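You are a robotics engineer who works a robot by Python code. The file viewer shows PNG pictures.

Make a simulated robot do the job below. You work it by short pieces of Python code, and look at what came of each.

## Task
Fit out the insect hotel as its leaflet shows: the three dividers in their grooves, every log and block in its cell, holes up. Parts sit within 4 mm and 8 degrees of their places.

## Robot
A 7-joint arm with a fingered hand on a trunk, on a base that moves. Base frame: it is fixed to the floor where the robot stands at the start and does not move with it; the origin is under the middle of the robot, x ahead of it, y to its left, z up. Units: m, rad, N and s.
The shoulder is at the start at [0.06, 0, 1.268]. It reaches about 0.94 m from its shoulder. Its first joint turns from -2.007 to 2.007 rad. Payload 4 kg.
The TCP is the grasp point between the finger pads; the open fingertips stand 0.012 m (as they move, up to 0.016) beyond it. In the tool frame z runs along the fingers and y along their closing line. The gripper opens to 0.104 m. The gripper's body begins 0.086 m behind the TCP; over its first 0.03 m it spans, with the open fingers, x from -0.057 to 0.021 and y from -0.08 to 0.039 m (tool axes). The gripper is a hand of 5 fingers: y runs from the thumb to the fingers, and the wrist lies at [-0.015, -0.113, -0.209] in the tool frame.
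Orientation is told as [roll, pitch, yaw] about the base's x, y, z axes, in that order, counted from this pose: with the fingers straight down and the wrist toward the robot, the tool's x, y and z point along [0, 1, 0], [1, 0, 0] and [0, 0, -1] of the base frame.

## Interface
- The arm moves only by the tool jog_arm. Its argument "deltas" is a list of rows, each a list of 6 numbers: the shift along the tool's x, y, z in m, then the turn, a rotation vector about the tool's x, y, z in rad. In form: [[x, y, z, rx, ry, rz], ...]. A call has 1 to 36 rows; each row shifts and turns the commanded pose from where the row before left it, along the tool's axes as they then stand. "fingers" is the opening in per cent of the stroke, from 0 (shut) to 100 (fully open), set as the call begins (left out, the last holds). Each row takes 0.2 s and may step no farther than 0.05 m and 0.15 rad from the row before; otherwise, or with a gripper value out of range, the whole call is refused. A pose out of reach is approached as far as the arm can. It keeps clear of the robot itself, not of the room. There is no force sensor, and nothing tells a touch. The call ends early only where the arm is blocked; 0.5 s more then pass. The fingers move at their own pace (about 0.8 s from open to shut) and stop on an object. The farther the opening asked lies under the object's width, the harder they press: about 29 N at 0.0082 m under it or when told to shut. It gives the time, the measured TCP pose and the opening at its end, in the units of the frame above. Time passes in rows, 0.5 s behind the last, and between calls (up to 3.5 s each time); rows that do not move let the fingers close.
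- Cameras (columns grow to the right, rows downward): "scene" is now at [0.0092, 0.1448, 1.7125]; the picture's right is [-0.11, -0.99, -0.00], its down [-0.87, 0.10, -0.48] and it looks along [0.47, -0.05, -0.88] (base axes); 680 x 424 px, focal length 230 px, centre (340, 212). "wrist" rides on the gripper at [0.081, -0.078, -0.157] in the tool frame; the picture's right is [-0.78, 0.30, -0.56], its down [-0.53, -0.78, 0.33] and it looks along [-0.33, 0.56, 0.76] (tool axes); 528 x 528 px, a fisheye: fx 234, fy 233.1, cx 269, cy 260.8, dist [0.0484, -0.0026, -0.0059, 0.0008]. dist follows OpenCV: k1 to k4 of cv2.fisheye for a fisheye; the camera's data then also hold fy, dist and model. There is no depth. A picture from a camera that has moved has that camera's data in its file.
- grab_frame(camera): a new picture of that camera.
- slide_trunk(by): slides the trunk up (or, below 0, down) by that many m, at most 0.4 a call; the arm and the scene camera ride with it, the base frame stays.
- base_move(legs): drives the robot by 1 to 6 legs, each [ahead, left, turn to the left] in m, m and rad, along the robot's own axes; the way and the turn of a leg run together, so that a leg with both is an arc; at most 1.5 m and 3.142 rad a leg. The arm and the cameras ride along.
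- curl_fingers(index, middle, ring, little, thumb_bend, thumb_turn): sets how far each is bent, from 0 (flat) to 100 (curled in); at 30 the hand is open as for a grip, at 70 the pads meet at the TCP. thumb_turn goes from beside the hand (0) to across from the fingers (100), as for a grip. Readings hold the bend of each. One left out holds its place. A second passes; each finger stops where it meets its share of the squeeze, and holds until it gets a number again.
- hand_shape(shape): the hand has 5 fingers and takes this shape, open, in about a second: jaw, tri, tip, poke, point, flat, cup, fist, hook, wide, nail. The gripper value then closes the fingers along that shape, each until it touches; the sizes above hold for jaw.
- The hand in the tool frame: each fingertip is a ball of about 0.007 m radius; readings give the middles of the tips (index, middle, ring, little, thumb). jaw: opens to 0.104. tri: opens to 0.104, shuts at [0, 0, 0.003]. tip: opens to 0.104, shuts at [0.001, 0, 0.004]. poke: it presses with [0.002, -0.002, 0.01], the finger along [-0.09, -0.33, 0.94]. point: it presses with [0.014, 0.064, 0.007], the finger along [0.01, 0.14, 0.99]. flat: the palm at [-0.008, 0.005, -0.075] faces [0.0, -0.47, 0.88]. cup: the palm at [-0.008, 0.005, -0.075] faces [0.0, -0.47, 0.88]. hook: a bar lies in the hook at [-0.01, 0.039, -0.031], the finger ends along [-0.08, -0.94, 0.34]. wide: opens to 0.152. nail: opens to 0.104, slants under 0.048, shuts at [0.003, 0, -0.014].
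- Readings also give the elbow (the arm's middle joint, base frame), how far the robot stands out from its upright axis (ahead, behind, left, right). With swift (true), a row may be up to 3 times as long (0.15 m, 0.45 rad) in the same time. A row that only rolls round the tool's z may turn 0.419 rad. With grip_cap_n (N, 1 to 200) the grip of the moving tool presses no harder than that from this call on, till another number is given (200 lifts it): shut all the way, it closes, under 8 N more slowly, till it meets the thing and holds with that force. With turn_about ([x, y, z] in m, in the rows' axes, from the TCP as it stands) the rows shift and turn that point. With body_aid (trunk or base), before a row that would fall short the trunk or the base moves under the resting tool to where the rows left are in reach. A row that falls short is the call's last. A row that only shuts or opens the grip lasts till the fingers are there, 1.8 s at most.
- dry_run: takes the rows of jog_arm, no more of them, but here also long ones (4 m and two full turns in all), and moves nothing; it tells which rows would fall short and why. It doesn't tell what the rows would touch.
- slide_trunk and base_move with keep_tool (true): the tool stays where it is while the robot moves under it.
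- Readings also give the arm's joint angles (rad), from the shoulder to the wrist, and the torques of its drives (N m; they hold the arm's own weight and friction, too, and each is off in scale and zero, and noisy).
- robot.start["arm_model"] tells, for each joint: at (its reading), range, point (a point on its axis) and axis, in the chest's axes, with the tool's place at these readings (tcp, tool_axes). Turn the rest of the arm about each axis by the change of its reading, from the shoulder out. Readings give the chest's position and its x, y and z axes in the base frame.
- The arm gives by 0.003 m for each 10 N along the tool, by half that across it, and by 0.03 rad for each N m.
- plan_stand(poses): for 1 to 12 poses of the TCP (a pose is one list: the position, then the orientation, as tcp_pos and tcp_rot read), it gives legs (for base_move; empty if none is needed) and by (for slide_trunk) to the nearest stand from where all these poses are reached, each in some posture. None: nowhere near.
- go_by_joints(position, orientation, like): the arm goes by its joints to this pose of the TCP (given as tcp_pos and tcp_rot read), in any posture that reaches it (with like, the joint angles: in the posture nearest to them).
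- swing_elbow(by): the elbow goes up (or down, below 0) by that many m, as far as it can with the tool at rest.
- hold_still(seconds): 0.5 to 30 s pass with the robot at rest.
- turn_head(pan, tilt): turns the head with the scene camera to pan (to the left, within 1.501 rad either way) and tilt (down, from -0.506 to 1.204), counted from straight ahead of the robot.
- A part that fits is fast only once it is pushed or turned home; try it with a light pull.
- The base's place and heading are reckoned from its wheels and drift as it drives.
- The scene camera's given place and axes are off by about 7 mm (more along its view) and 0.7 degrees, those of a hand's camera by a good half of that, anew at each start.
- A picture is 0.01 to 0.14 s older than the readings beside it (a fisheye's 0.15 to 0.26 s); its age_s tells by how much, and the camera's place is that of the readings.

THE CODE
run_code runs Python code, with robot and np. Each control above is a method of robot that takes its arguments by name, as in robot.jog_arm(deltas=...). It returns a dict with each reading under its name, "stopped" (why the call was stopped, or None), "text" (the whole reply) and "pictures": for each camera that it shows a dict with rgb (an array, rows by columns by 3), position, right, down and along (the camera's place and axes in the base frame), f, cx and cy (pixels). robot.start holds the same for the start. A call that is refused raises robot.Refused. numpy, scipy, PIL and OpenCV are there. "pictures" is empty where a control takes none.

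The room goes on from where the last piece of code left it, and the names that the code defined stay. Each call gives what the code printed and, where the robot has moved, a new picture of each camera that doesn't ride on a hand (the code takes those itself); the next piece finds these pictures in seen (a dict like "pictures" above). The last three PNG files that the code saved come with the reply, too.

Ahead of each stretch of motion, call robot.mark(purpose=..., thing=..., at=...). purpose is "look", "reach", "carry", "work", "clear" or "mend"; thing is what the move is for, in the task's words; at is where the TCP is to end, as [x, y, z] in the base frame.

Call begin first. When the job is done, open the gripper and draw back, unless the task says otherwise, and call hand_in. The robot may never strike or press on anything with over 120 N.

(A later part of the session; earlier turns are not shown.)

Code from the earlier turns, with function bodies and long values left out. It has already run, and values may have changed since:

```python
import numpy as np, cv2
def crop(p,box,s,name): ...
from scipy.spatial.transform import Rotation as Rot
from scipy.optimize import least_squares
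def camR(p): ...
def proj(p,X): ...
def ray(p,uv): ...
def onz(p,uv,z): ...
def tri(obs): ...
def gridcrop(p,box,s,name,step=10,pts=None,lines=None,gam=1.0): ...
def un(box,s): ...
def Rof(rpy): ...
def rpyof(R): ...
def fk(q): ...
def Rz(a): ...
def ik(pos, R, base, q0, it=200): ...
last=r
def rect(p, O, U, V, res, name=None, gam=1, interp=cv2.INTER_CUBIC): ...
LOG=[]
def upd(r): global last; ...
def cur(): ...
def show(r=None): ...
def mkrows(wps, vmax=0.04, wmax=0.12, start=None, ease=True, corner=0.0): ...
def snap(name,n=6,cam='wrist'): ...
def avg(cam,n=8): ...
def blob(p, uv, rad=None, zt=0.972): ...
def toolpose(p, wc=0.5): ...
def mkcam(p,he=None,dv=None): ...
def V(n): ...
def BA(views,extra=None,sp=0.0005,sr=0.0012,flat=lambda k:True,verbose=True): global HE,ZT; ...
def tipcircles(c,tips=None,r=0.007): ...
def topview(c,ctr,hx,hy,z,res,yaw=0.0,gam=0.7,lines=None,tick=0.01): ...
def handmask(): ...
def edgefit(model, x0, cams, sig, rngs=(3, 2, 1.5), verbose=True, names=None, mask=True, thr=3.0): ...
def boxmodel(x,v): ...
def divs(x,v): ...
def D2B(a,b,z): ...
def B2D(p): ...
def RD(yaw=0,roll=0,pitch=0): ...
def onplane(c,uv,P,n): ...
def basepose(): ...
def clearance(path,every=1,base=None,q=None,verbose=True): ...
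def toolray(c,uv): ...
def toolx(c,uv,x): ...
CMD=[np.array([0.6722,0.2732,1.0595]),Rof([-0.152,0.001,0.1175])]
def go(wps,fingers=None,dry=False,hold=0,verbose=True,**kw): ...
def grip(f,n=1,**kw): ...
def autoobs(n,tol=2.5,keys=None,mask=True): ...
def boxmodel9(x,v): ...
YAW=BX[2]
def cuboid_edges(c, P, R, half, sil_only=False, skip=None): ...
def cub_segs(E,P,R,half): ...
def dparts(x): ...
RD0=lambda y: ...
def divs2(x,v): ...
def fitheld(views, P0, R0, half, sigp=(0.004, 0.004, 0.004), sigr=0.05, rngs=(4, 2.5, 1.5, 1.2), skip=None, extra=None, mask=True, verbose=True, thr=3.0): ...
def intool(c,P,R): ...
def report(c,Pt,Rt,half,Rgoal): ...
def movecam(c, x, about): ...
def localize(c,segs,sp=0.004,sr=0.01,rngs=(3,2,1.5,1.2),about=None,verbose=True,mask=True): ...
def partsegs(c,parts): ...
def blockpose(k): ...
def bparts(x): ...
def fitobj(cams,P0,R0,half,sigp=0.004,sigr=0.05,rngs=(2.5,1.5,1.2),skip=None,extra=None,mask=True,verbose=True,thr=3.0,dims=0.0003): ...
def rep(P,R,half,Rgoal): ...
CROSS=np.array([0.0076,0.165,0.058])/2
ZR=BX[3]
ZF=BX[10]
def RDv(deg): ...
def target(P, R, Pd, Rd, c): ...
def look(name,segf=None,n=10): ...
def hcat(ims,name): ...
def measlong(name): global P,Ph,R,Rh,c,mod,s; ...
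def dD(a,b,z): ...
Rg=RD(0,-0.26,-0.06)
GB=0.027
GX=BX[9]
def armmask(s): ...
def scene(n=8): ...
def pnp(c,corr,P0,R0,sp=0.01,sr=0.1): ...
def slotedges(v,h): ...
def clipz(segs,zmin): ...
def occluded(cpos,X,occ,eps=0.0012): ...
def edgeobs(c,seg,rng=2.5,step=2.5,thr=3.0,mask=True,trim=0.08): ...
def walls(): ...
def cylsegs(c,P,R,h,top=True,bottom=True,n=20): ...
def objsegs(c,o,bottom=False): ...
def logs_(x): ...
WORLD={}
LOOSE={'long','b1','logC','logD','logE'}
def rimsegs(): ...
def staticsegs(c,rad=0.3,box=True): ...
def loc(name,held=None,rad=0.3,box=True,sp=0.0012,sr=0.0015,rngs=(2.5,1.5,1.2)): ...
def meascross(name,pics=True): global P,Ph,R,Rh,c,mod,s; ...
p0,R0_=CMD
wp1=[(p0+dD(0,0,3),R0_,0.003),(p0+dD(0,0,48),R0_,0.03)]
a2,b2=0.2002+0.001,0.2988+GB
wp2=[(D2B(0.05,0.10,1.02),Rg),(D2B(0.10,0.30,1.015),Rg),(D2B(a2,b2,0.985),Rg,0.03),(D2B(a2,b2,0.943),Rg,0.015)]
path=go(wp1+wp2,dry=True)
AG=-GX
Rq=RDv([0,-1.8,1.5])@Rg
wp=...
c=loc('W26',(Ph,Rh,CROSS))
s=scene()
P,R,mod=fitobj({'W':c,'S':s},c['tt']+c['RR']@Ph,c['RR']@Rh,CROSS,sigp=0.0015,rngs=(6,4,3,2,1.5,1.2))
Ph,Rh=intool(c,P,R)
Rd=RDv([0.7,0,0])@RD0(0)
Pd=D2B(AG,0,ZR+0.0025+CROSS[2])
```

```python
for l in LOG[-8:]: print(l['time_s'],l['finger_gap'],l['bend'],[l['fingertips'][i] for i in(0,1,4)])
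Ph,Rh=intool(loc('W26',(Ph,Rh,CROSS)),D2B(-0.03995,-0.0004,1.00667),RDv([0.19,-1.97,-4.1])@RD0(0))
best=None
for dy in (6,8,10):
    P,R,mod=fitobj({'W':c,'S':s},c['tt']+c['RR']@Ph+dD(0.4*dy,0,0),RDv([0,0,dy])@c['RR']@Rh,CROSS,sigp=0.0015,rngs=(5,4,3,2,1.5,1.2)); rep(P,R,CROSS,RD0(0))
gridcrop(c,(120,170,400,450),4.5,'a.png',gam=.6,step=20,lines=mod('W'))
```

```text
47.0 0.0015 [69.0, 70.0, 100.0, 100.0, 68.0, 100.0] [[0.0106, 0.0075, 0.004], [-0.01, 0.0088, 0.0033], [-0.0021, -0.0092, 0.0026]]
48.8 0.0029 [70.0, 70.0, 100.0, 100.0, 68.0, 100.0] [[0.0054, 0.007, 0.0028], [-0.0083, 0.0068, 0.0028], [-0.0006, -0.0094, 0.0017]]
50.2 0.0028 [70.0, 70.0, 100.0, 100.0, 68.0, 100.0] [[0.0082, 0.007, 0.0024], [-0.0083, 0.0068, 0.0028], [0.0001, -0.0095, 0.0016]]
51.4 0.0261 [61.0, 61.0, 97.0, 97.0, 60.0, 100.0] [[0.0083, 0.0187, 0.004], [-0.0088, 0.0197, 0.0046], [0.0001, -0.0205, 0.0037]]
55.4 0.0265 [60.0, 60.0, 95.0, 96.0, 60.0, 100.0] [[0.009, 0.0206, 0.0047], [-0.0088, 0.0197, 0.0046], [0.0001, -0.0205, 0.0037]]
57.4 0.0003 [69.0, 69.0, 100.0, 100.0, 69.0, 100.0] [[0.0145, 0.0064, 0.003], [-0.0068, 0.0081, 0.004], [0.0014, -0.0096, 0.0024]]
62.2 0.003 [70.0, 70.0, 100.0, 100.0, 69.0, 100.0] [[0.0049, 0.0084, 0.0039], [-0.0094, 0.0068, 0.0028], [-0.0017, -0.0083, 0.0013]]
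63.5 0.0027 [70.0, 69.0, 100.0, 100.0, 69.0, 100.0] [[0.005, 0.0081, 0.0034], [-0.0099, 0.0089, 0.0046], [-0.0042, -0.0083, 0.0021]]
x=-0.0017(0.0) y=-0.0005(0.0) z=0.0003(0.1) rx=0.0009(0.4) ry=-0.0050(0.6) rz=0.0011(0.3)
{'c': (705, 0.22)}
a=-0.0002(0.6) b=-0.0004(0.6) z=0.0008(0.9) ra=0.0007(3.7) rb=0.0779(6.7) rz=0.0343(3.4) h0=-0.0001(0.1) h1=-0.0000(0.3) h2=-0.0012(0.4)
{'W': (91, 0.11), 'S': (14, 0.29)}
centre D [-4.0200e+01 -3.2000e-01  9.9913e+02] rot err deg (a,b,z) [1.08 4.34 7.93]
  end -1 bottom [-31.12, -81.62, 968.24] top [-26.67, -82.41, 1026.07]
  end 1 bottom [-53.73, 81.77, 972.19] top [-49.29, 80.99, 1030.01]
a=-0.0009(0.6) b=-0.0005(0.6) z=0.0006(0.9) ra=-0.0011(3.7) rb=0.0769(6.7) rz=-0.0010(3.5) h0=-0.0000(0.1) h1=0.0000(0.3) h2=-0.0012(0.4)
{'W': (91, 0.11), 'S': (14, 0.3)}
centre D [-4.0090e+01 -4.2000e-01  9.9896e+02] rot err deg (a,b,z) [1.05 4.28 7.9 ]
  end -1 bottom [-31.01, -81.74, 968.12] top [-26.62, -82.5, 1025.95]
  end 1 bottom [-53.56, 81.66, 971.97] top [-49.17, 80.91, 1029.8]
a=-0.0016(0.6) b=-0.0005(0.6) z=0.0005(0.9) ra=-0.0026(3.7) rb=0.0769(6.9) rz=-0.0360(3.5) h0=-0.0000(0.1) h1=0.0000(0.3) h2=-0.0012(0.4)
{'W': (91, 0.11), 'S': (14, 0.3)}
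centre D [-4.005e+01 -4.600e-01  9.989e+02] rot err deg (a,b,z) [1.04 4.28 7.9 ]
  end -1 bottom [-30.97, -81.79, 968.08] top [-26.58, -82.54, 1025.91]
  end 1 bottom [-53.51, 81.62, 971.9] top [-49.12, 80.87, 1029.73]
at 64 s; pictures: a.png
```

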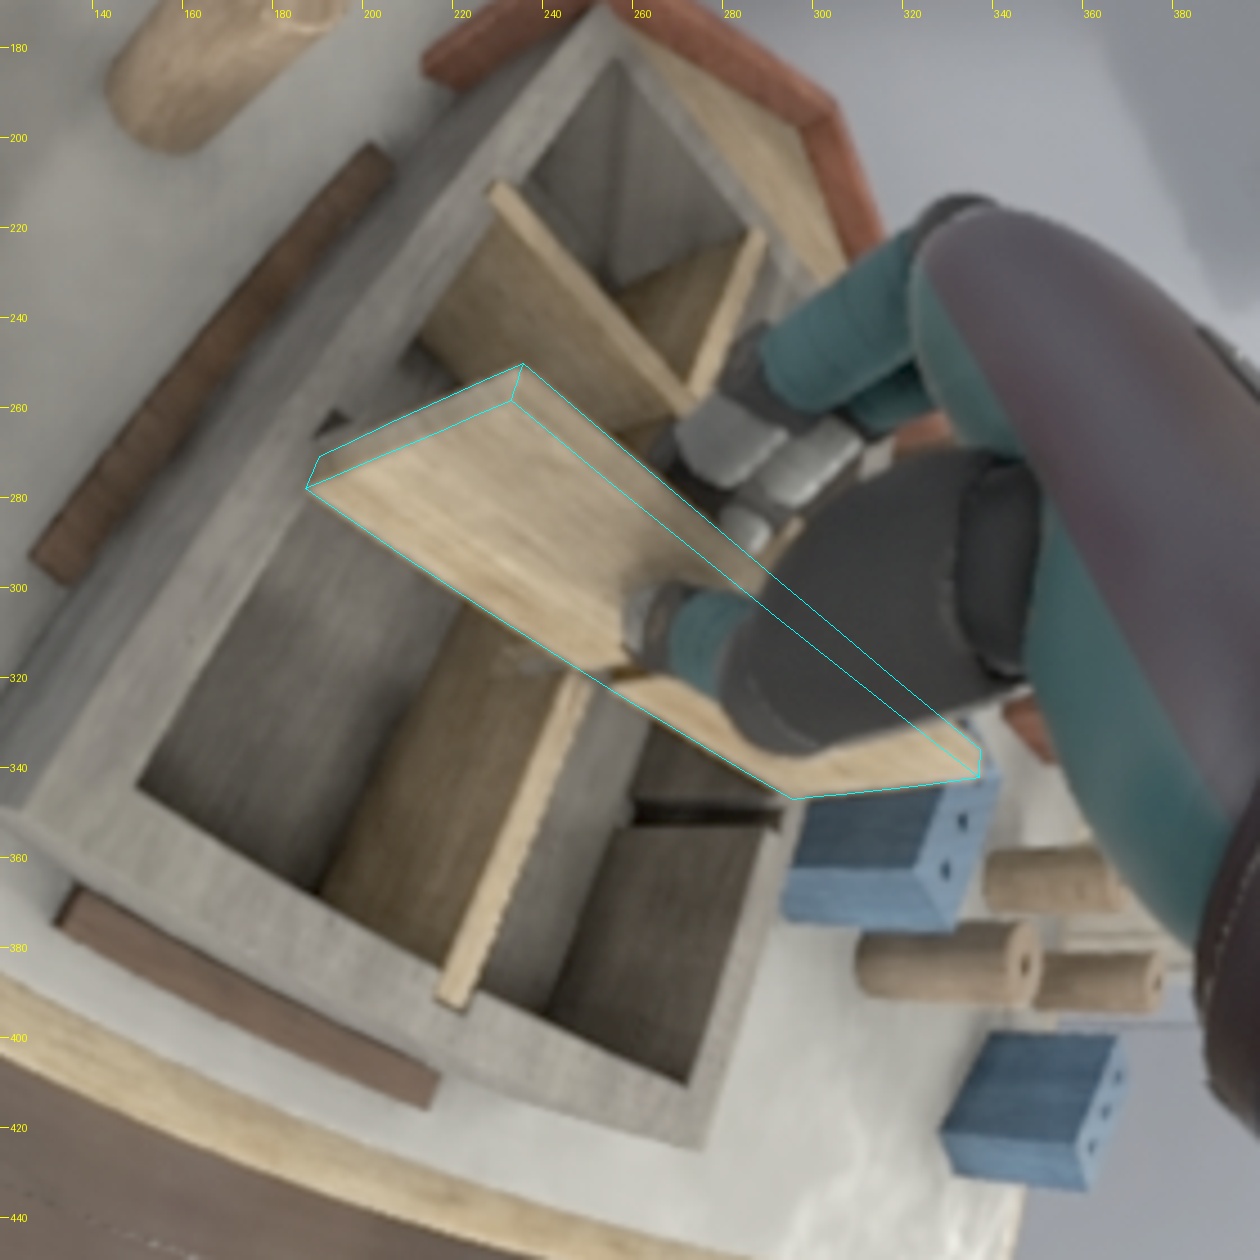

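```python
Ph,Rh=intool(c,P,R)
Rd=RDv([0.7,2.0,3.5])@RD0(0); Pd=D2B(AG,0,ZR+0.006+CROSS[2])
go([target(P,R,Pd,Rd,c)],vmax=0.004,wmax=0.03,grip_cap_n=12,hold=2)
print(last['bend'],[last['fingertips'][i] for i in(0,1,4)])
def robustfit(cams,P0,R0,half,yaws=(-8,-4,0,4,8),pivot=None,**kw):
    best=None; c=cams['W']; pivot=c['tt'] if pivot is None else pivot
    for dy in yaws:
        Q=RDv([0,0,dy]); P,R,mod=fitobj(cams,pivot+Q@(P0-pivot),Q@R0,half,verbose=False,rngs=(4,3,2,1.5,1.2),**kw)
        sc=0
        for sg in mod('W'):
            for t,uv,nn,w in edgeobs(c,sg,1.2):
                X=sg[0]+t*(sg[1]-sg[0]); sc+=w*np.exp(-(((proj(c,X)[0]-uv)@nn)/0.4)**2)
        sc-=2e4*np.linalg.norm(P-P0)**2*10
        if best is None or sc>best[0]: best=(sc,P,R)
    print('score',round(best[0],1))
    return fitobj(cams,best[1],best[2],half,rngs=(1.5,1.2),**kw)
def meascross(name,pics=True,yaws=(-8,-4,0,4,8)):
    global c,s,P,R,mod,Ph,Rh
    snap(name,10); c=loc(name,(Ph,Rh,CROSS)); s=scene()
    P,R,mod=robustfit({'W':c,'S':s},c['tt']+c['RR']@Ph,c['RR']@Rh,CROSS,yaws=yaws,sigp=0.0012,dims=0.0002); rep(P,R,CROSS,RD0(0)); Ph,Rh=intool(c,P,R); print('in tool',Ph.round(4),'tool D',(B2D(c['tt'])*1e3).round(2),'cmd',(B2D(CMD[0])*1e3).round(2),[last['fingertips'][i] for i in(0,1,4)])
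    def around(X,h=20): 
        u,v=proj(c,X)[0]; return (int(u-h),int(v-h),int(u+h),int(v+h))
    bs=[around(D2B(AG,b,ZR)) for b in(0.08,0,-0.08)]
    if pics:
        hcat([gridcrop(c,b,11,'t.png',gam=.6) for b in bs],'b.png')
        gridcrop(c,(160,220,360,380),6,'a.png',gam=.6,step=20,lines=mod('W')+rimsegs())
meascross('W28')
```

```text
t 65.1 D [ -42.8   27.4 1016.9] err mm [-1.1 -0.6 -1.2] deg [ 0.11 -0.22 -0.02] gap 0.003 
 q [1.244, 0.796, 0.74, 2.29, 0.192, -0.515, -1.166] tau [0.26, -13.81, 3.31, -1.86, -0.28, -0.74, -0.01] elbow [-0.34 -0.02  1.51]
[69.0, 69.0, 100.0, 100.0, 69.0, 100.0] [[0.009, 0.0075, 0.0044], [-0.0075, 0.0091, 0.0038], [-0.0041, -0.0091, 0.0028]]
x=-0.0007(0.0) y=-0.0020(0.0) z=-0.0006(0.1) rx=0.0018(0.4) ry=-0.0032(0.5) rz=-0.0006(0.3)
{'c': (682, 0.2)}
score 71.5
a=-0.0000(0.5) b=0.0000(0.5) z=0.0001(0.7) ra=-0.0002(3.6) rb=-0.0003(6.2) rz=0.0003(2.7) h0=-0.0000(0.1) h1=0.0000(0.2) h2=-0.0014(0.4)
{'W': (91, 0.12), 'S': (13, 0.13)}
centre D [-4.04800e+01 -6.00000e-01  1.00322e+03] rot err deg (a,b,z) [-1.81  1.69  4.42]
  end -1 bottom [-34.9, -83.76, 976.76] top [-33.26, -81.87, 1034.71]
  end 1 bottom [-47.7, 80.66, 971.73] top [-46.06, 82.56, 1029.68]
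in tool [-0.0256 -0.0009  0.0219] tool D [ -41.7    29.77 1017.86] cmd [ -41.65   27.99 1018.08] [[0.009, 0.0075, 0.0044], [-0.0075, 0.0091, 0.0038], [-0.0041, -0.0091, 0.0028]]
at 65 s; pictures: scene, b.png, a.png
```

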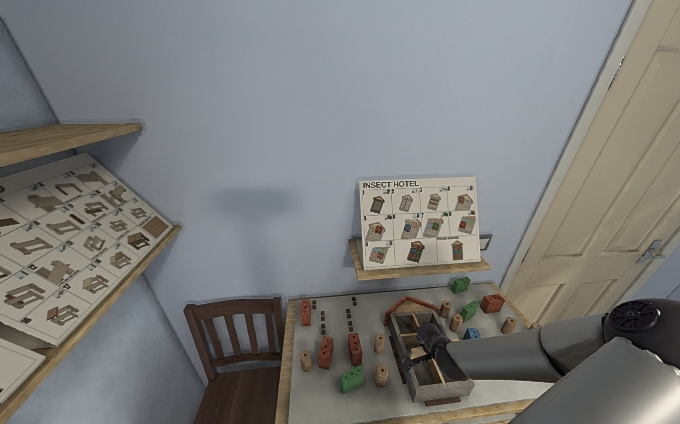

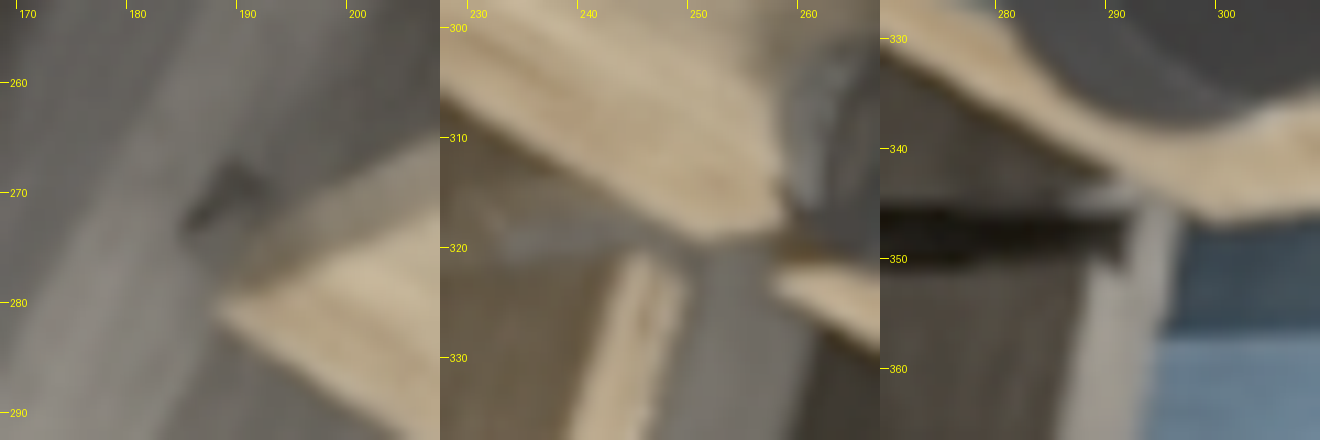

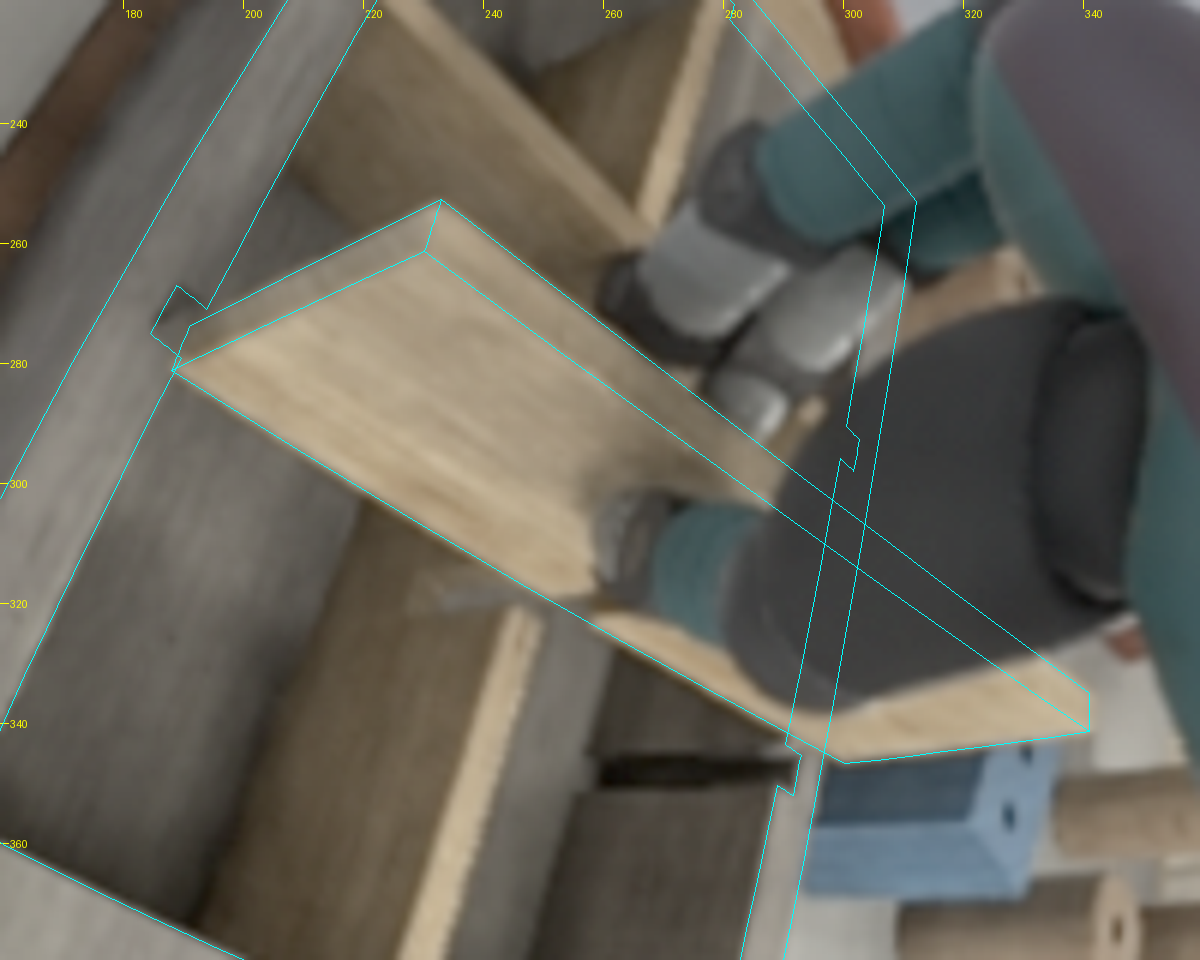

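```python
Rd=RDv([0.3,0,0])@RD0(0); Pd=D2B(AG,0,ZR+0.0025+CROSS[2])
go([target(P,R,Pd,Rd,c)],vmax=0.003,wmax=0.025)
meascross('W29')
```

```text
t 66.7 D [ -41.8   27.9 1014.5] err mm [-1.6 -0.2 -0. ] deg [-0.29 -0.29  0.02] gap 0.0042 
 q [1.251, 0.829, 0.75, 2.297, 0.211, -0.578, -1.119] tau [-0.33, -12.84, 3.09, -1.39, -0.27, -0.73, 0.06] elbow [-0.34 -0.03  1.5 ]
x=-0.0007(0.0) y=-0.0012(0.0) z=-0.0007(0.1) rx=-0.0017(0.4) ry=-0.0057(0.5) rz=-0.0014(0.2)
{'c': (697, 0.22)}
score 76.0
a=0.0001(0.3) b=-0.0001(0.4) z=-0.0001(0.5) ra=0.0000(2.9) rb=0.0008(3.4) rz=-0.0007(2.2) h0=0.0003(0.1) h1=-0.0000(0.2) h2=-0.0001(0.2)
{'W': (104, 0.11), 'S': (12, 0.29)}
centre D [-4.1240e+01  4.5000e-01  9.9653e+02] rot err deg (a,b,z) [-0.29 -7.57 -5.03]
  end -1 bottom [-44.67, -82.04, 967.72] top [-52.29, -81.42, 1025.22]
  end 1 bottom [-30.19, 82.32, 967.85] top [-37.82, 82.94, 1025.35]
in tool [-0.0243 -0.001   0.0242] tool D [ -40.78   29.46 1014.84] cmd [ -40.21   28.05 1014.54] [[0.0097, 0.0075, 0.0042], [-0.0102, 0.0082, 0.003], [-0.0022, -0.0099, 0.003]]
at 67 s; pictures: scene, b.png, a.png
```

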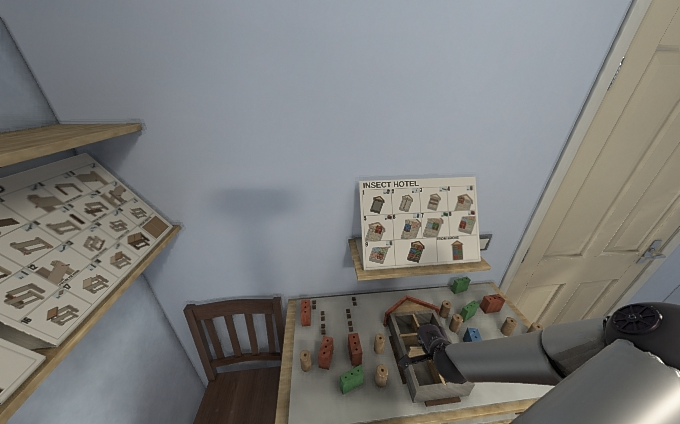

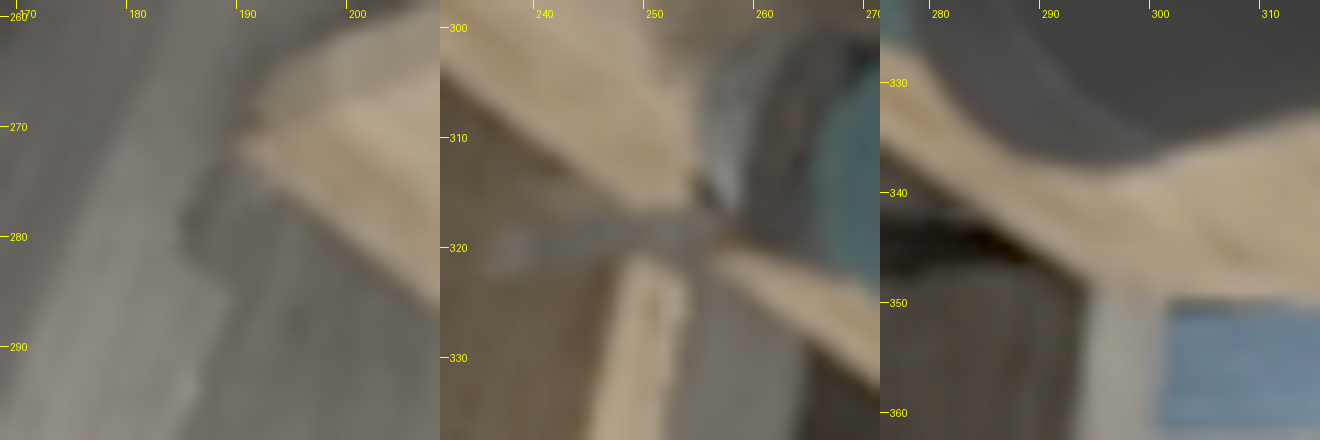

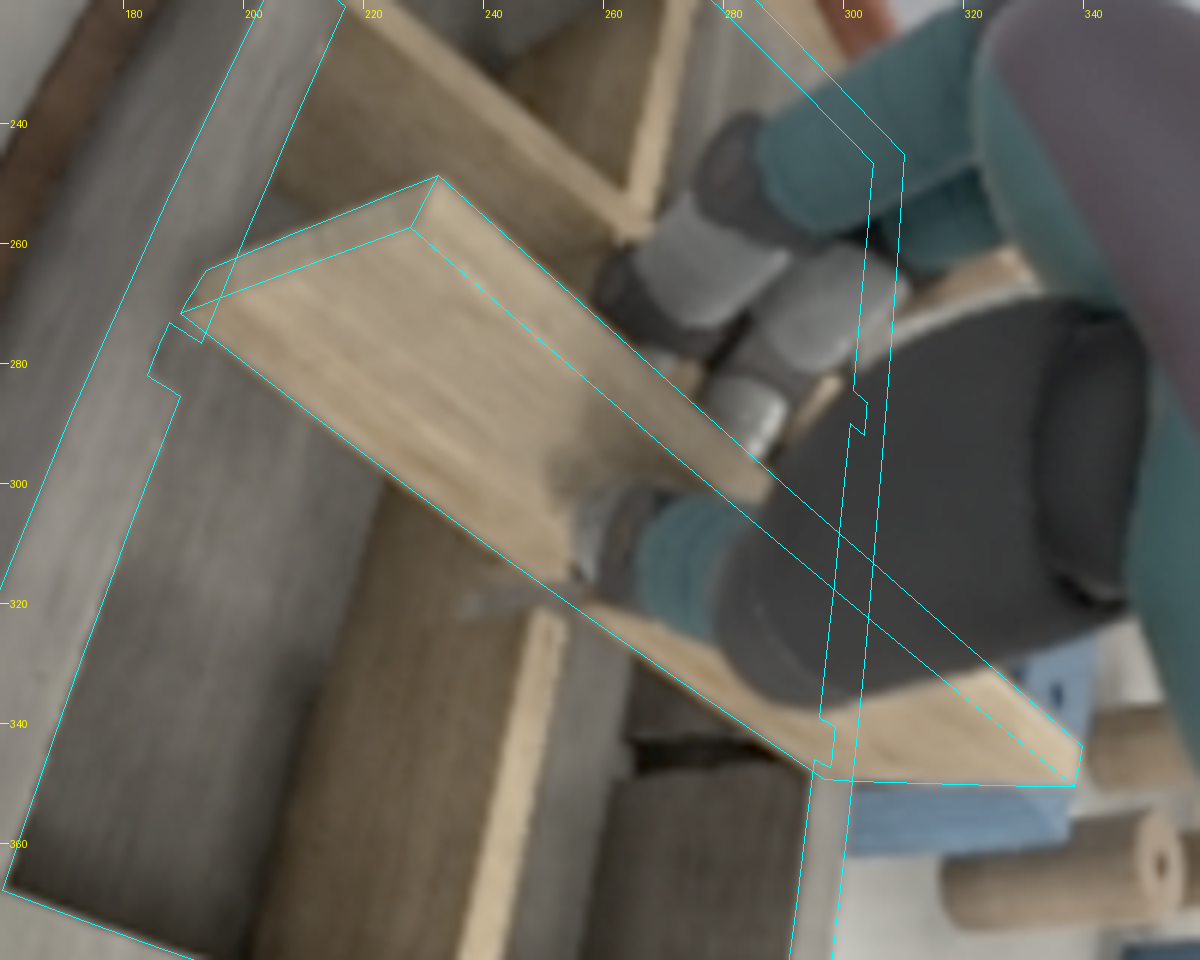

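```python
def edgefit(model,x0,cams,sig,rngs=(3,2,1.5),verbose=True,names=None,mask=True,thr=3.0,xprior=None,more=None):
    x=np.array(x0,float); xp=x.copy() if xprior is None else np.array(xprior,float); sig=np.array(sig,float)
    for rng in rngs:
        O={}
        for v,c in cams.items():
            o=[(j,)+e for j,sg in enumerate(model(x,v)) for e in edgeobs(c,sg,rng,mask=mask,thr=thr)]
            if o: O[v]=[np.array([e[i] for e in o]) for i in range(5)]
        fs=1.5*max(1,rng/2)
        def f(x,parts=False):
            res=[]
            for v,(j,t,uv,nn,w) in O.items():
                S=np.array(model(x,v),float); X=S[j,0]+t[:,None]*(S[j,1]-S[j,0])
                r=((proj(cams[v],X)-uv)*nn).sum(1)
                res.append(r if parts else w*np.sign(r)*fs*np.sqrt(np.log1p((r/0.3/fs)**2)))
            if parts: return res
            return np.concatenate(res+[(x-xp)/sig]+([more(x)] if more else []))
        s=least_squares(f,x,x_scale=sig,max_nfev=30); x=s.x
    if verbose:
        sd=np.sqrt(np.diag(np.linalg.pinv(s.jac.T@s.jac)))
        print(' '.join(f"{(names[i] if names else i)}={x[i]*1e3:.1f}({sd[i]*1e3:.1f})" for i in range(len(x))),{v:(len(r),round(float(np.median(abs(r))),2)) for v,r in zip(O,f(x,True))})
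    return x
Ph29,Rh29=Ph,Rh
ims=[]
for n in('W17','W26','W27','W28','W29'):
    cc=loc(n,(Ph,Rh,CROSS))
    Pp,Rp_,md=robustfit({'W':cc},cc['tt']+cc['RR']@Ph,cc['RR']@Rh,CROSS,sigp=0.0012,dims=0.0001,sigr=0.1); rep(Pp,Rp_,CROSS,RD0(0))
    a,b=intool(cc,Pp,Rp_); print(n,'in tool',a.round(4),np.degrees(Rot.from_matrix(Rg@b@RD0(0).T).as_rotvec()@Rz(YAW)).round(1))
    ims.append(gridcrop(cc,(180,230,350,365),4,'t.png',gam=.6,step=20,lines=md('W')))
hcat(ims[1:3],'a.png'); hcat(ims[3:],'b.png')
```

```text
x=-0.2(0.0) y=-1.7(0.0) z=0.6(0.0) rx=1.8(0.3) ry=-5.7(0.5) rz=3.6(0.2) {'c': (668, 0.22)}
score 74.3
a=-0.1(0.3) b=0.1(0.3) z=0.1(0.4) ra=0.2(2.3) rb=-0.3(2.8) rz=0.5(1.9) h0=0.1(0.1) h1=0.0(0.1) h2=-0.0(0.1) {'W': (99, 0.13)}
centre D [ 40.45   1.24 998.87] rot err deg (a,b,z) [0.21 0.08 0.4 ]
  end -1 bottom [40.99, -81.15, 969.56] top [41.07, -81.37, 1027.56]
  end 1 bottom [39.83, 83.84, 970.17] top [39.91, 83.63, 1028.17]
W17 in tool [-0.0228 -0.0021  0.023 ] [ 0.6  2.  -2.6]
x=-1.7(0.0) y=-0.5(0.0) z=0.3(0.1) rx=0.9(0.3) ry=-4.6(0.5) rz=1.0(0.2) {'c': (705, 0.22)}
score 75.5
a=0.1(0.3) b=-0.1(0.3) z=-0.1(0.4) ra=-0.3(2.1) rb=0.2(2.7) rz=-0.4(1.9) h0=0.1(0.1) h1=0.0(0.1) h2=-0.0(0.1) {'W': (112, 0.12)}
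centre D [-3.9370e+01 -8.8000e-01  1.0057e+03] rot err deg (a,b,z) [-0.06 -2.44 -4.38]
  end -1 bottom [-44.44, -83.22, 976.67] top [-46.9, -83.07, 1034.62]
  end 1 bottom [-31.83, 81.3, 976.78] top [-34.3, 81.45, 1034.72]
W26 in tool [-0.0234 -0.0028  0.0242] [-0.1 -0.6 -5.6]
x=-1.6(0.0) y=-1.8(0.0) z=-0.3(0.1) rx=2.3(0.3) ry=-2.0(0.4) rz=4.3(0.2) {'c': (715, 0.19)}
score 70.2
a=0.1(0.3) b=-0.1(0.3) z=-0.2(0.4) ra=-0.7(2.4) rb=0.1(2.5) rz=-0.6(1.9) h0=0.1(0.1) h1=0.0(0.1) h2=-0.0(0.1) {'W': (89, 0.13)}
centre D [-38.34  -1.95 996.22] rot err deg (a,b,z) [0.57 3.46 7.44]
  end -1 bottom [-29.46, -83.58, 966.14] top [-25.93, -83.92, 1024.03]
  end 1 bottom [-50.75, 80.02, 968.41] top [-47.23, 79.68, 1026.3]
W27 in tool [-0.0249  0.0005  0.0259] [0.1 3.5 2.1]
x=-0.7(0.0) y=-2.0(0.0) z=-0.5(0.1) rx=1.7(0.3) ry=-3.0(0.4) rz=-0.6(0.2) {'c': (682, 0.2)}
score 67.9
a=0.0(0.3) b=-0.1(0.3) z=-0.1(0.4) ra=-0.0(2.3) rb=0.2(2.5) rz=-0.3(2.0) h0=0.1(0.1) h1=0.0(0.1) h2=-0.0(0.1) {'W': (91, 0.14)}
centre D [ -38.79   -2.23 1000.53] rot err deg (a,b,z) [-2.39  0.7   3.96]
  end -1 bottom [-33.39, -85.69, 974.96] top [-32.76, -83.24, 1032.9]
  end 1 bottom [-44.82, 78.78, 968.15] top [-44.19, 81.22, 1026.09]
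W28 in tool [-0.0265  0.0005  0.0251] [-2.4  2.9  2.8]
x=-0.7(0.0) y=-1.2(0.0) z=-0.7(0.1) rx=-1.8(0.3) ry=-5.1(0.4) rz=-1.4(0.2) {'c': (698, 0.22)}
score 75.9
a=-0.0(0.2) b=0.0(0.3) z=0.0(0.4) ra=0.5(2.2) rb=0.9(2.4) rz=-0.1(1.8) h0=0.2(0.1) h1=-0.0(0.1) h2=-0.0(0.1) {'W': (104, 0.13)}
centre D [-4.1270e+01  4.3000e-01  9.9645e+02] rot err deg (a,b,z) [-0.28 -7.6  -5.04]
  end -1 bottom [-44.7, -82.06, 967.62] top [-52.34, -81.45, 1025.11]
  end 1 bottom [-30.19, 82.3, 967.78] top [-37.83, 82.92, 1025.28]
W29 in tool [-0.0243 -0.001   0.0243] [-2.3 -3.9 -1.7]
at 67 s; pictures: a.png, b.png
```

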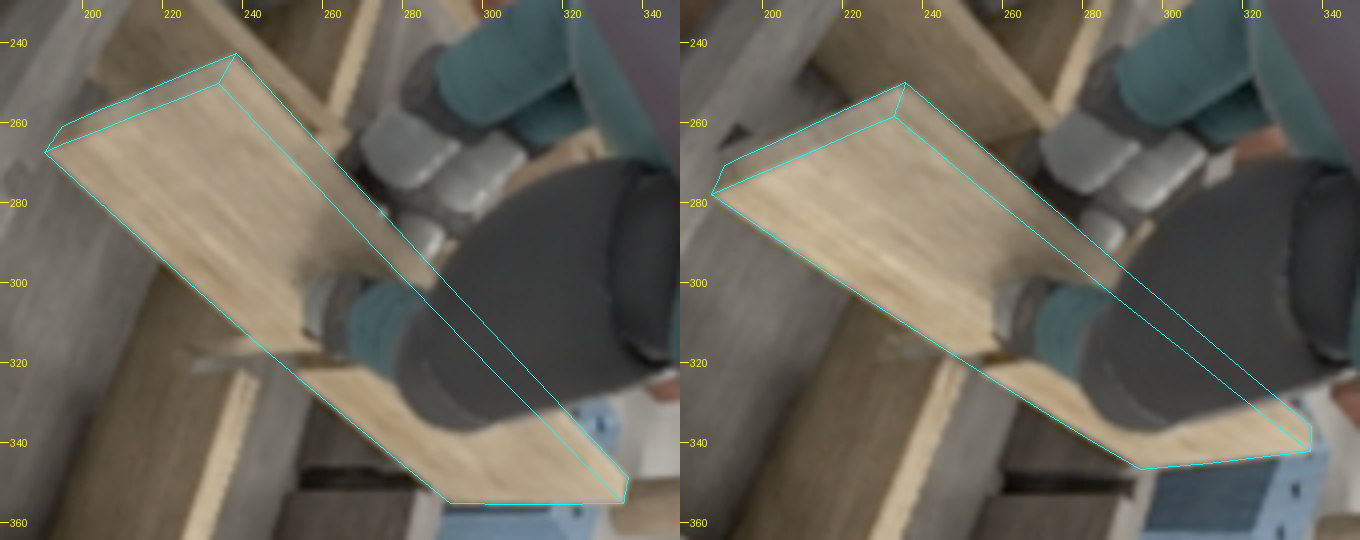

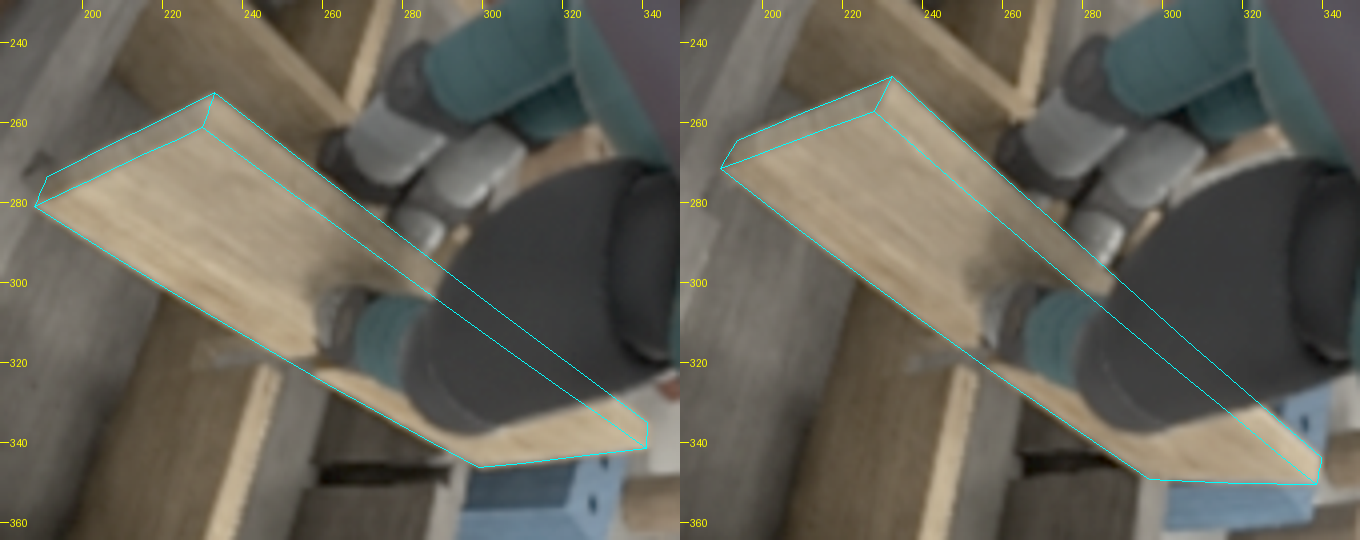

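```python
robot.mark(purpose='mend',thing='cross divider',at=list(D2B(-GX,GB,1.022)))
p0,R0_=CMD
go([(p0+dD(0,0,4),R0_,0.004),(p0+dD(0,0,8),RDv([0.5,3.5,2.5])@R0_,0.003)],wmax=0.03,ease=False)
def robustfit(cams,P0,R0,half,yaws=(-8,-4,0,4,8),leans=(0,),pivot=None,**kw):
    best=None; c=cams['W']; pivot=c['tt'] if pivot is None else pivot
    for dy in yaws:
      for dl in leans:
        Q=RDv([0,dl,dy]); P,R,mod=fitobj(cams,pivot+Q@(P0-pivot),Q@R0,half,verbose=False,rngs=(4,3,2,1.5),**kw)
        sc=0
        for sg in mod('W'):
            for t,uv,nn,w in edgeobs(c,sg,1.2):
                X=sg[0]+t*(sg[1]-sg[0]); sc+=w*np.exp(-(((proj(c,X)[0]-uv)@nn)/0.4)**2)
        sc-=2e4*np.linalg.norm(P-P0)**2*5
        if best is None or sc>best[0]: best=(sc,P,R)
    print('score',round(best[0],1))
    return fitobj(cams,best[1],best[2],half,rngs=(1.5,1.2),**kw)
def meascross(name,pics=True,yaws=(-6,-3,0,3,6)):
    global c,s,P,R,mod,Ph,Rh
    snap(name,10); c=loc(name,(Ph,Rh,CROSS)); s=scene()
    P,R,mod=robustfit({'W':c,'S':s},c['tt']+c['RR']@Ph,c['RR']@Rh,CROSS,yaws=yaws,sigp=0.0012,dims=0.0001,sigr=0.1); rep(P,R,CROSS,RD0(0)); Ph,Rh=intool(c,P,R)
    print('in tool',Ph.round(4),np.degrees(Rot.from_matrix(Rg@Rh@RD0(0).T).as_rotvec()@Rz(YAW)).round(1),'tool D',(B2D(c['tt'])*1e3).round(2),'cmd',(B2D(CMD[0])*1e3).round(2),[last['fingertips'][i] for i in(0,1,4)])
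    def around(X,h=20): 
        u,v=proj(c,X)[0]; return (int(u-h),int(v-h),int(u+h),int(v+h))
    bs=[around(D2B(AG,b,ZR)) for b in(0.08,0,-0.08)]
    if pics:
        hcat([gridcrop(c,b,11,'t.png',gam=.6) for b in bs],'b.png')
        gridcrop(c,(160,220,360,380),5,'a.png',gam=.6,step=20,lines=mod('W')+rimsegs())
meascross('W30')
```

```text
t 68.0 D [ -42.2   27.9 1022.3] err mm [-2.  -0.1 -0.2] deg [-0.18 -0.09  0.04] gap 0.0045 
 q [1.215, 0.749, 0.723, 2.265, 0.274, -0.431, -1.15] tau [-0.43, -13.71, 3.07, -2.18, -0.13, -0.56, -0.01] elbow [-0.33 -0.    1.52]
x=-1.4(0.0) y=-1.3(0.0) z=0.1(0.1) rx=1.4(0.4) ry=-0.5(0.5) rz=3.5(0.2) {'c': (691, 0.18)}
score 73.6
a=0.0(0.2) b=-0.0(0.2) z=-0.1(0.3) ra=-0.1(1.9) rb=0.0(2.4) rz=-0.1(1.6) h0=0.0(0.1) h1=0.0(0.1) h2=-0.0(0.1) {'W': (104, 0.16), 'S': (11, 0.12)}
centre D [ -41.79    1.88 1002.69] rot err deg (a,b,z) [ 3.85 -3.16 -4.43]
  end -1 bottom [-46.34, -78.3, 968.1] top [-49.68, -82.06, 1025.88]
  end 1 bottom [-33.9, 85.83, 979.5] top [-37.24, 82.07, 1037.28]
in tool [-0.0223 -0.0023  0.0245] [ 1.4 -2.9 -3.4] tool D [ -40.18   28.95 1021.92] cmd [ -40.21   28.05 1022.54] [[0.0085, 0.009, 0.0039], [-0.0102, 0.0082, 0.003], [-0.001, -0.0097, 0.0027]]
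at 68 s; pictures: scene, b.png, a.png
```

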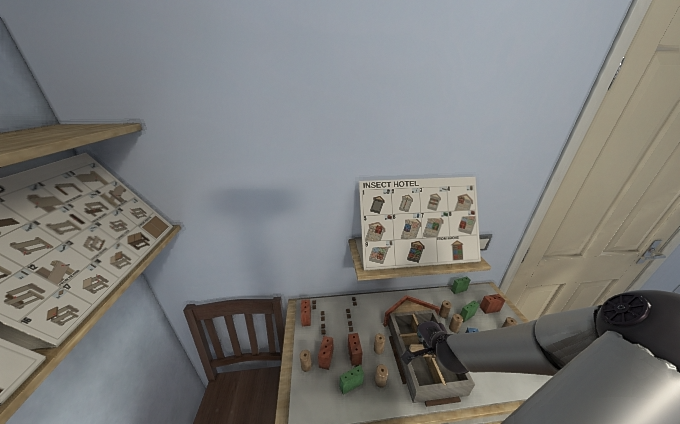

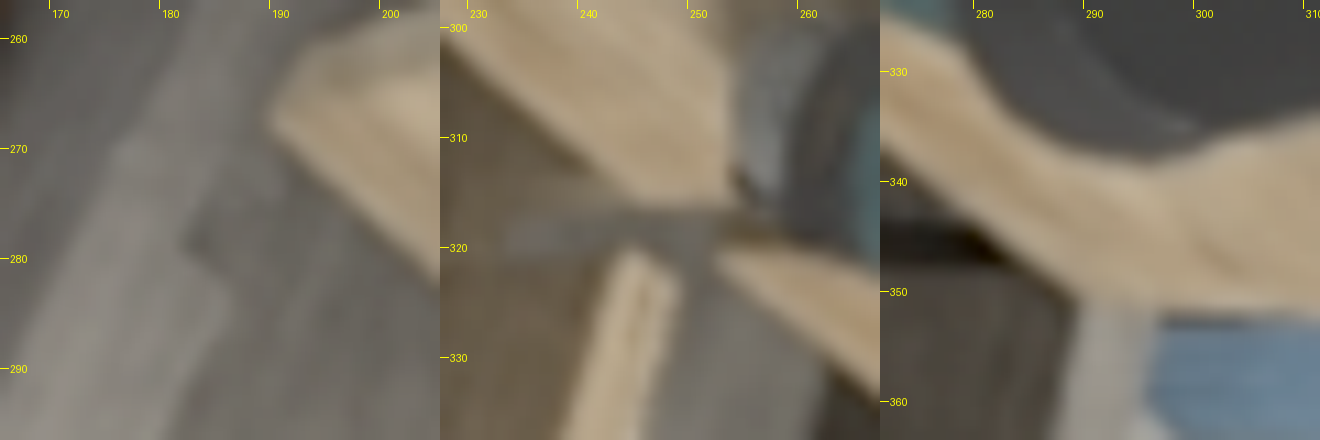

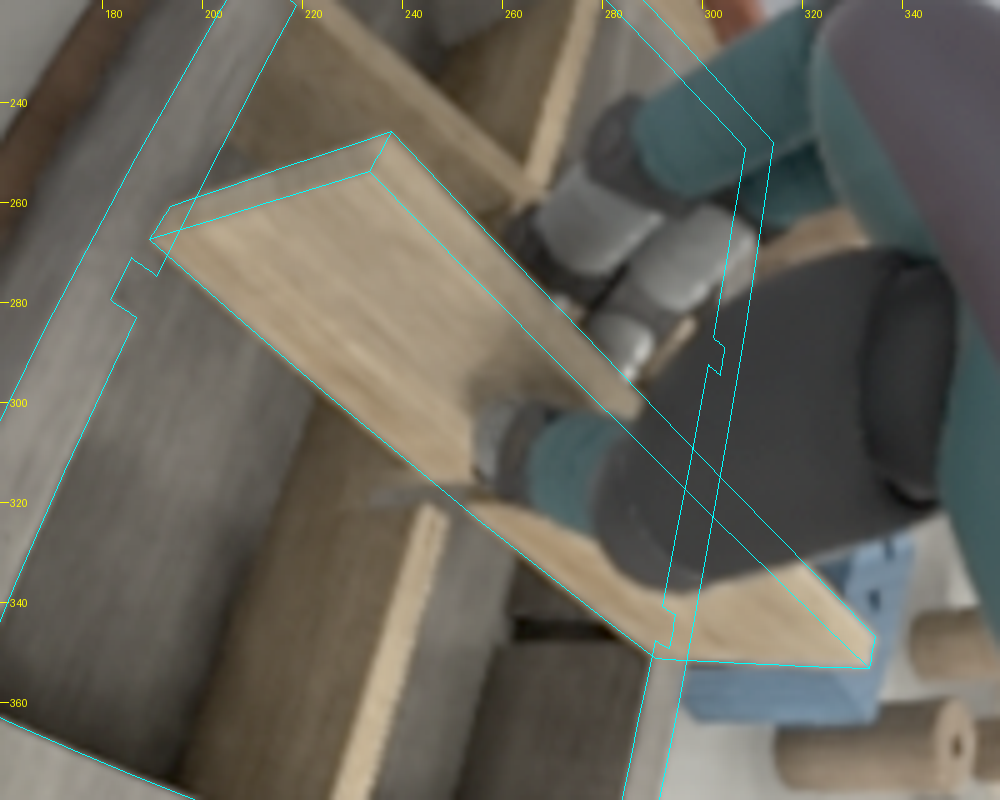

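```python
Rd=RDv([3.85,0,0])@RD0(0); Pd=D2B(AG,-0.0815,0.9678)-Rd@[0,-CROSS[1],-CROSS[2]]
go([target(P,R,Pd,Rd,c)],vmax=0.002,wmax=0.025)
meascross('W31')
```

```text
t 69.6 D [ -42.6   26.4 1021. ] err mm [-2.1  1.2 -1.1] deg [ 0.16 -0.11  0.1 ] gap 0.0022 
 q [1.199, 0.728, 0.689, 2.224, 0.258, -0.307, -1.192] tau [-0.46, -13.95, 2.86, -2.95, -0.06, -0.54, -0.04] elbow [-0.34  0.    1.53]
x=-1.8(0.0) y=-0.8(0.0) z=0.4(0.1) rx=4.4(0.4) ry=1.3(0.5) rz=1.4(0.2) {'c': (700, 0.21)}
score 75.7
a=0.1(0.2) b=-0.1(0.2) z=-0.1(0.4) ra=-0.4(2.1) rb=0.3(2.4) rz=-0.3(1.6) h0=0.1(0.1) h1=0.0(0.1) h2=-0.0(0.1) {'W': (103, 0.13), 'S': (7, 0.13)}
centre D [ -40.37   -1.35 1000.98] rot err deg (a,b,z) [2.43 0.36 1.74]
  end -1 bottom [-38.08, -82.51, 968.5] top [-37.67, -84.96, 1026.45]
  end 1 bottom [-43.07, 82.27, 975.51] top [-42.67, 79.82, 1033.45]
in tool [-0.0233 -0.0016  0.0253] [-0.1 -2.3 -1.8] tool D [ -40.76   26.79 1020.82] cmd [ -40.48   25.12 1022.08] [[0.0088, 0.0084, 0.0045], [-0.0102, 0.0082, 0.003], [-0.001, -0.0097, 0.0027]]
at 70 s; pictures: scene, b.png, a.png
```

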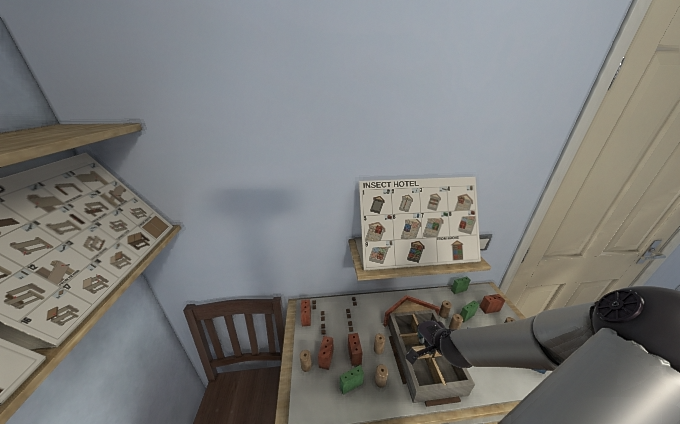

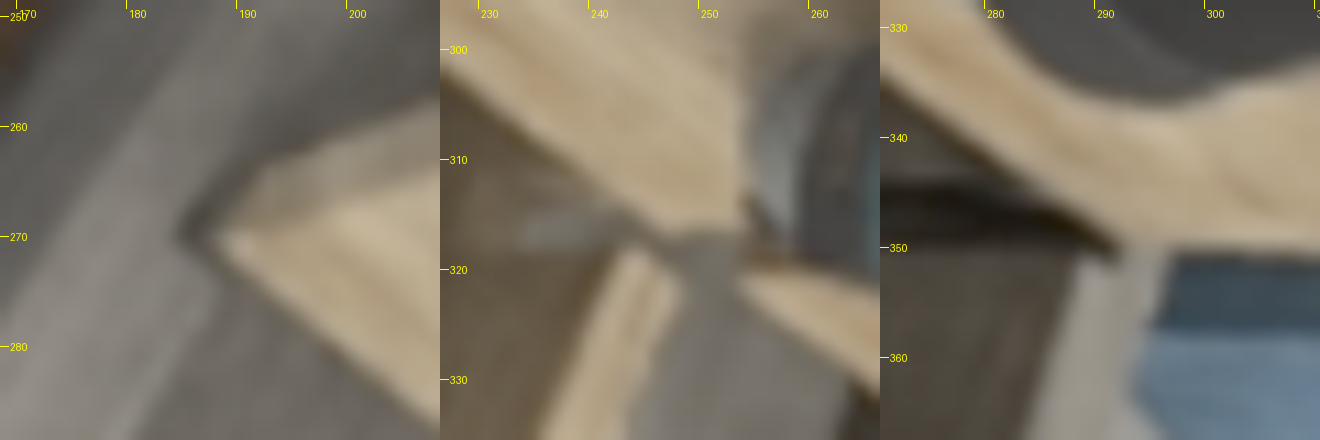

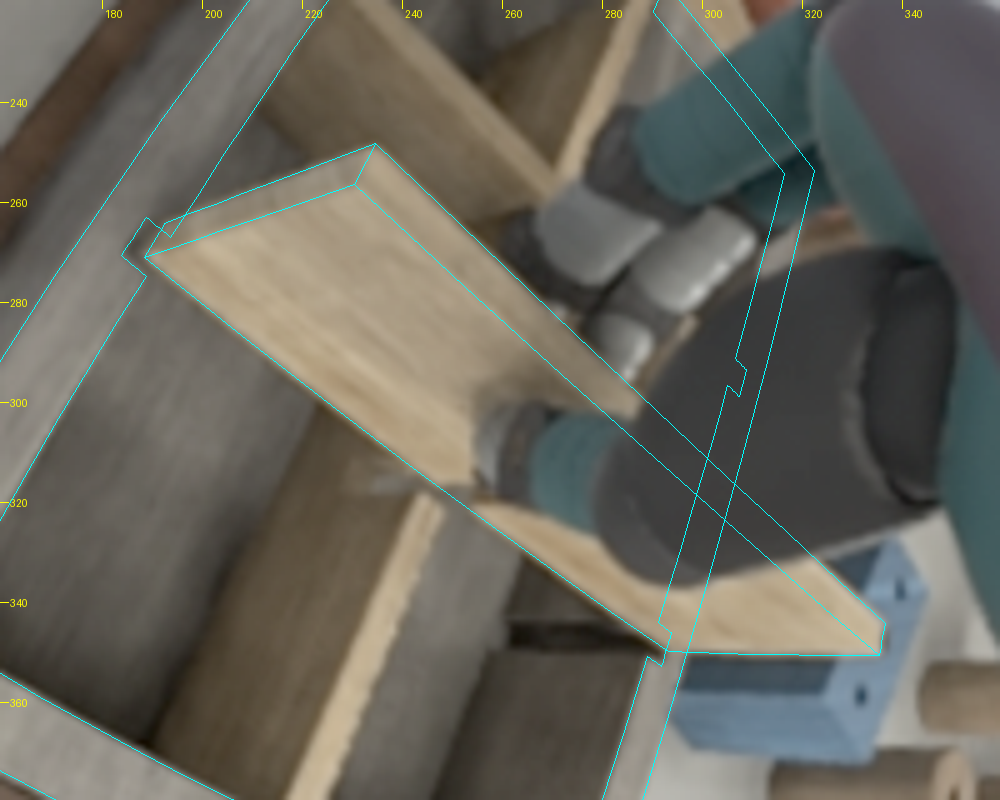

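```python
p0,R0_=CMD; R1=RDv([0,0,-1.6])@R0_
go([(p0+dD(0,0.8,-0.5),R1,0.001),(p0+dD(0,0.8,-4),R1,0.0015)],wmax=0.012,ease=False)
meascross('W32',yaws=(-3,0,3))
```

```text
t 71.0 D [ -42.3   25.9 1018.2] err mm [-1.9  0.   0.1] deg [-0.14  0.22  0.15] gap 0.0022 
 q [1.168, 0.726, 0.668, 2.229, 0.286, -0.335, -1.183] tau [-0.38, -13.16, 2.66, -2.87, -0.24, -0.69, -0.01] elbow [-0.33  0.01  1.53]
x=-1.3(0.0) y=-1.9(0.0) z=-1.5(0.1) rx=1.3(0.4) ry=-2.8(0.5) rz=0.7(0.2) {'c': (637, 0.17)}
score 76.9
a=-0.1(0.2) b=0.1(0.2) z=0.1(0.4) ra=0.3(2.0) rb=-0.3(2.4) rz=0.4(1.5) h0=0.0(0.1) h1=0.0(0.1) h2=-0.0(0.1) {'W': (102, 0.13), 'S': (11, 0.46)}
centre D [-4.1540e+01 -4.1000e-01  9.9999e+02] rot err deg (a,b,z) [2.38 0.84 0.41]
  end -1 bottom [-41.4, -81.63, 967.59] top [-40.54, -84.04, 1025.53]
  end 1 bottom [-42.54, 83.22, 974.44] top [-41.68, 80.82, 1032.39]
in tool [-0.0232 -0.0016  0.0253] [-0.1 -2.3 -1.7] tool D [ -41.05   27.69 1019.73] cmd [ -40.48   25.92 1018.08] [[0.0088, 0.0084, 0.0045], [-0.0102, 0.0082, 0.003], [-0.001, -0.0097, 0.0027]]
at 71 s; pictures: scene, b.png, a.png
```

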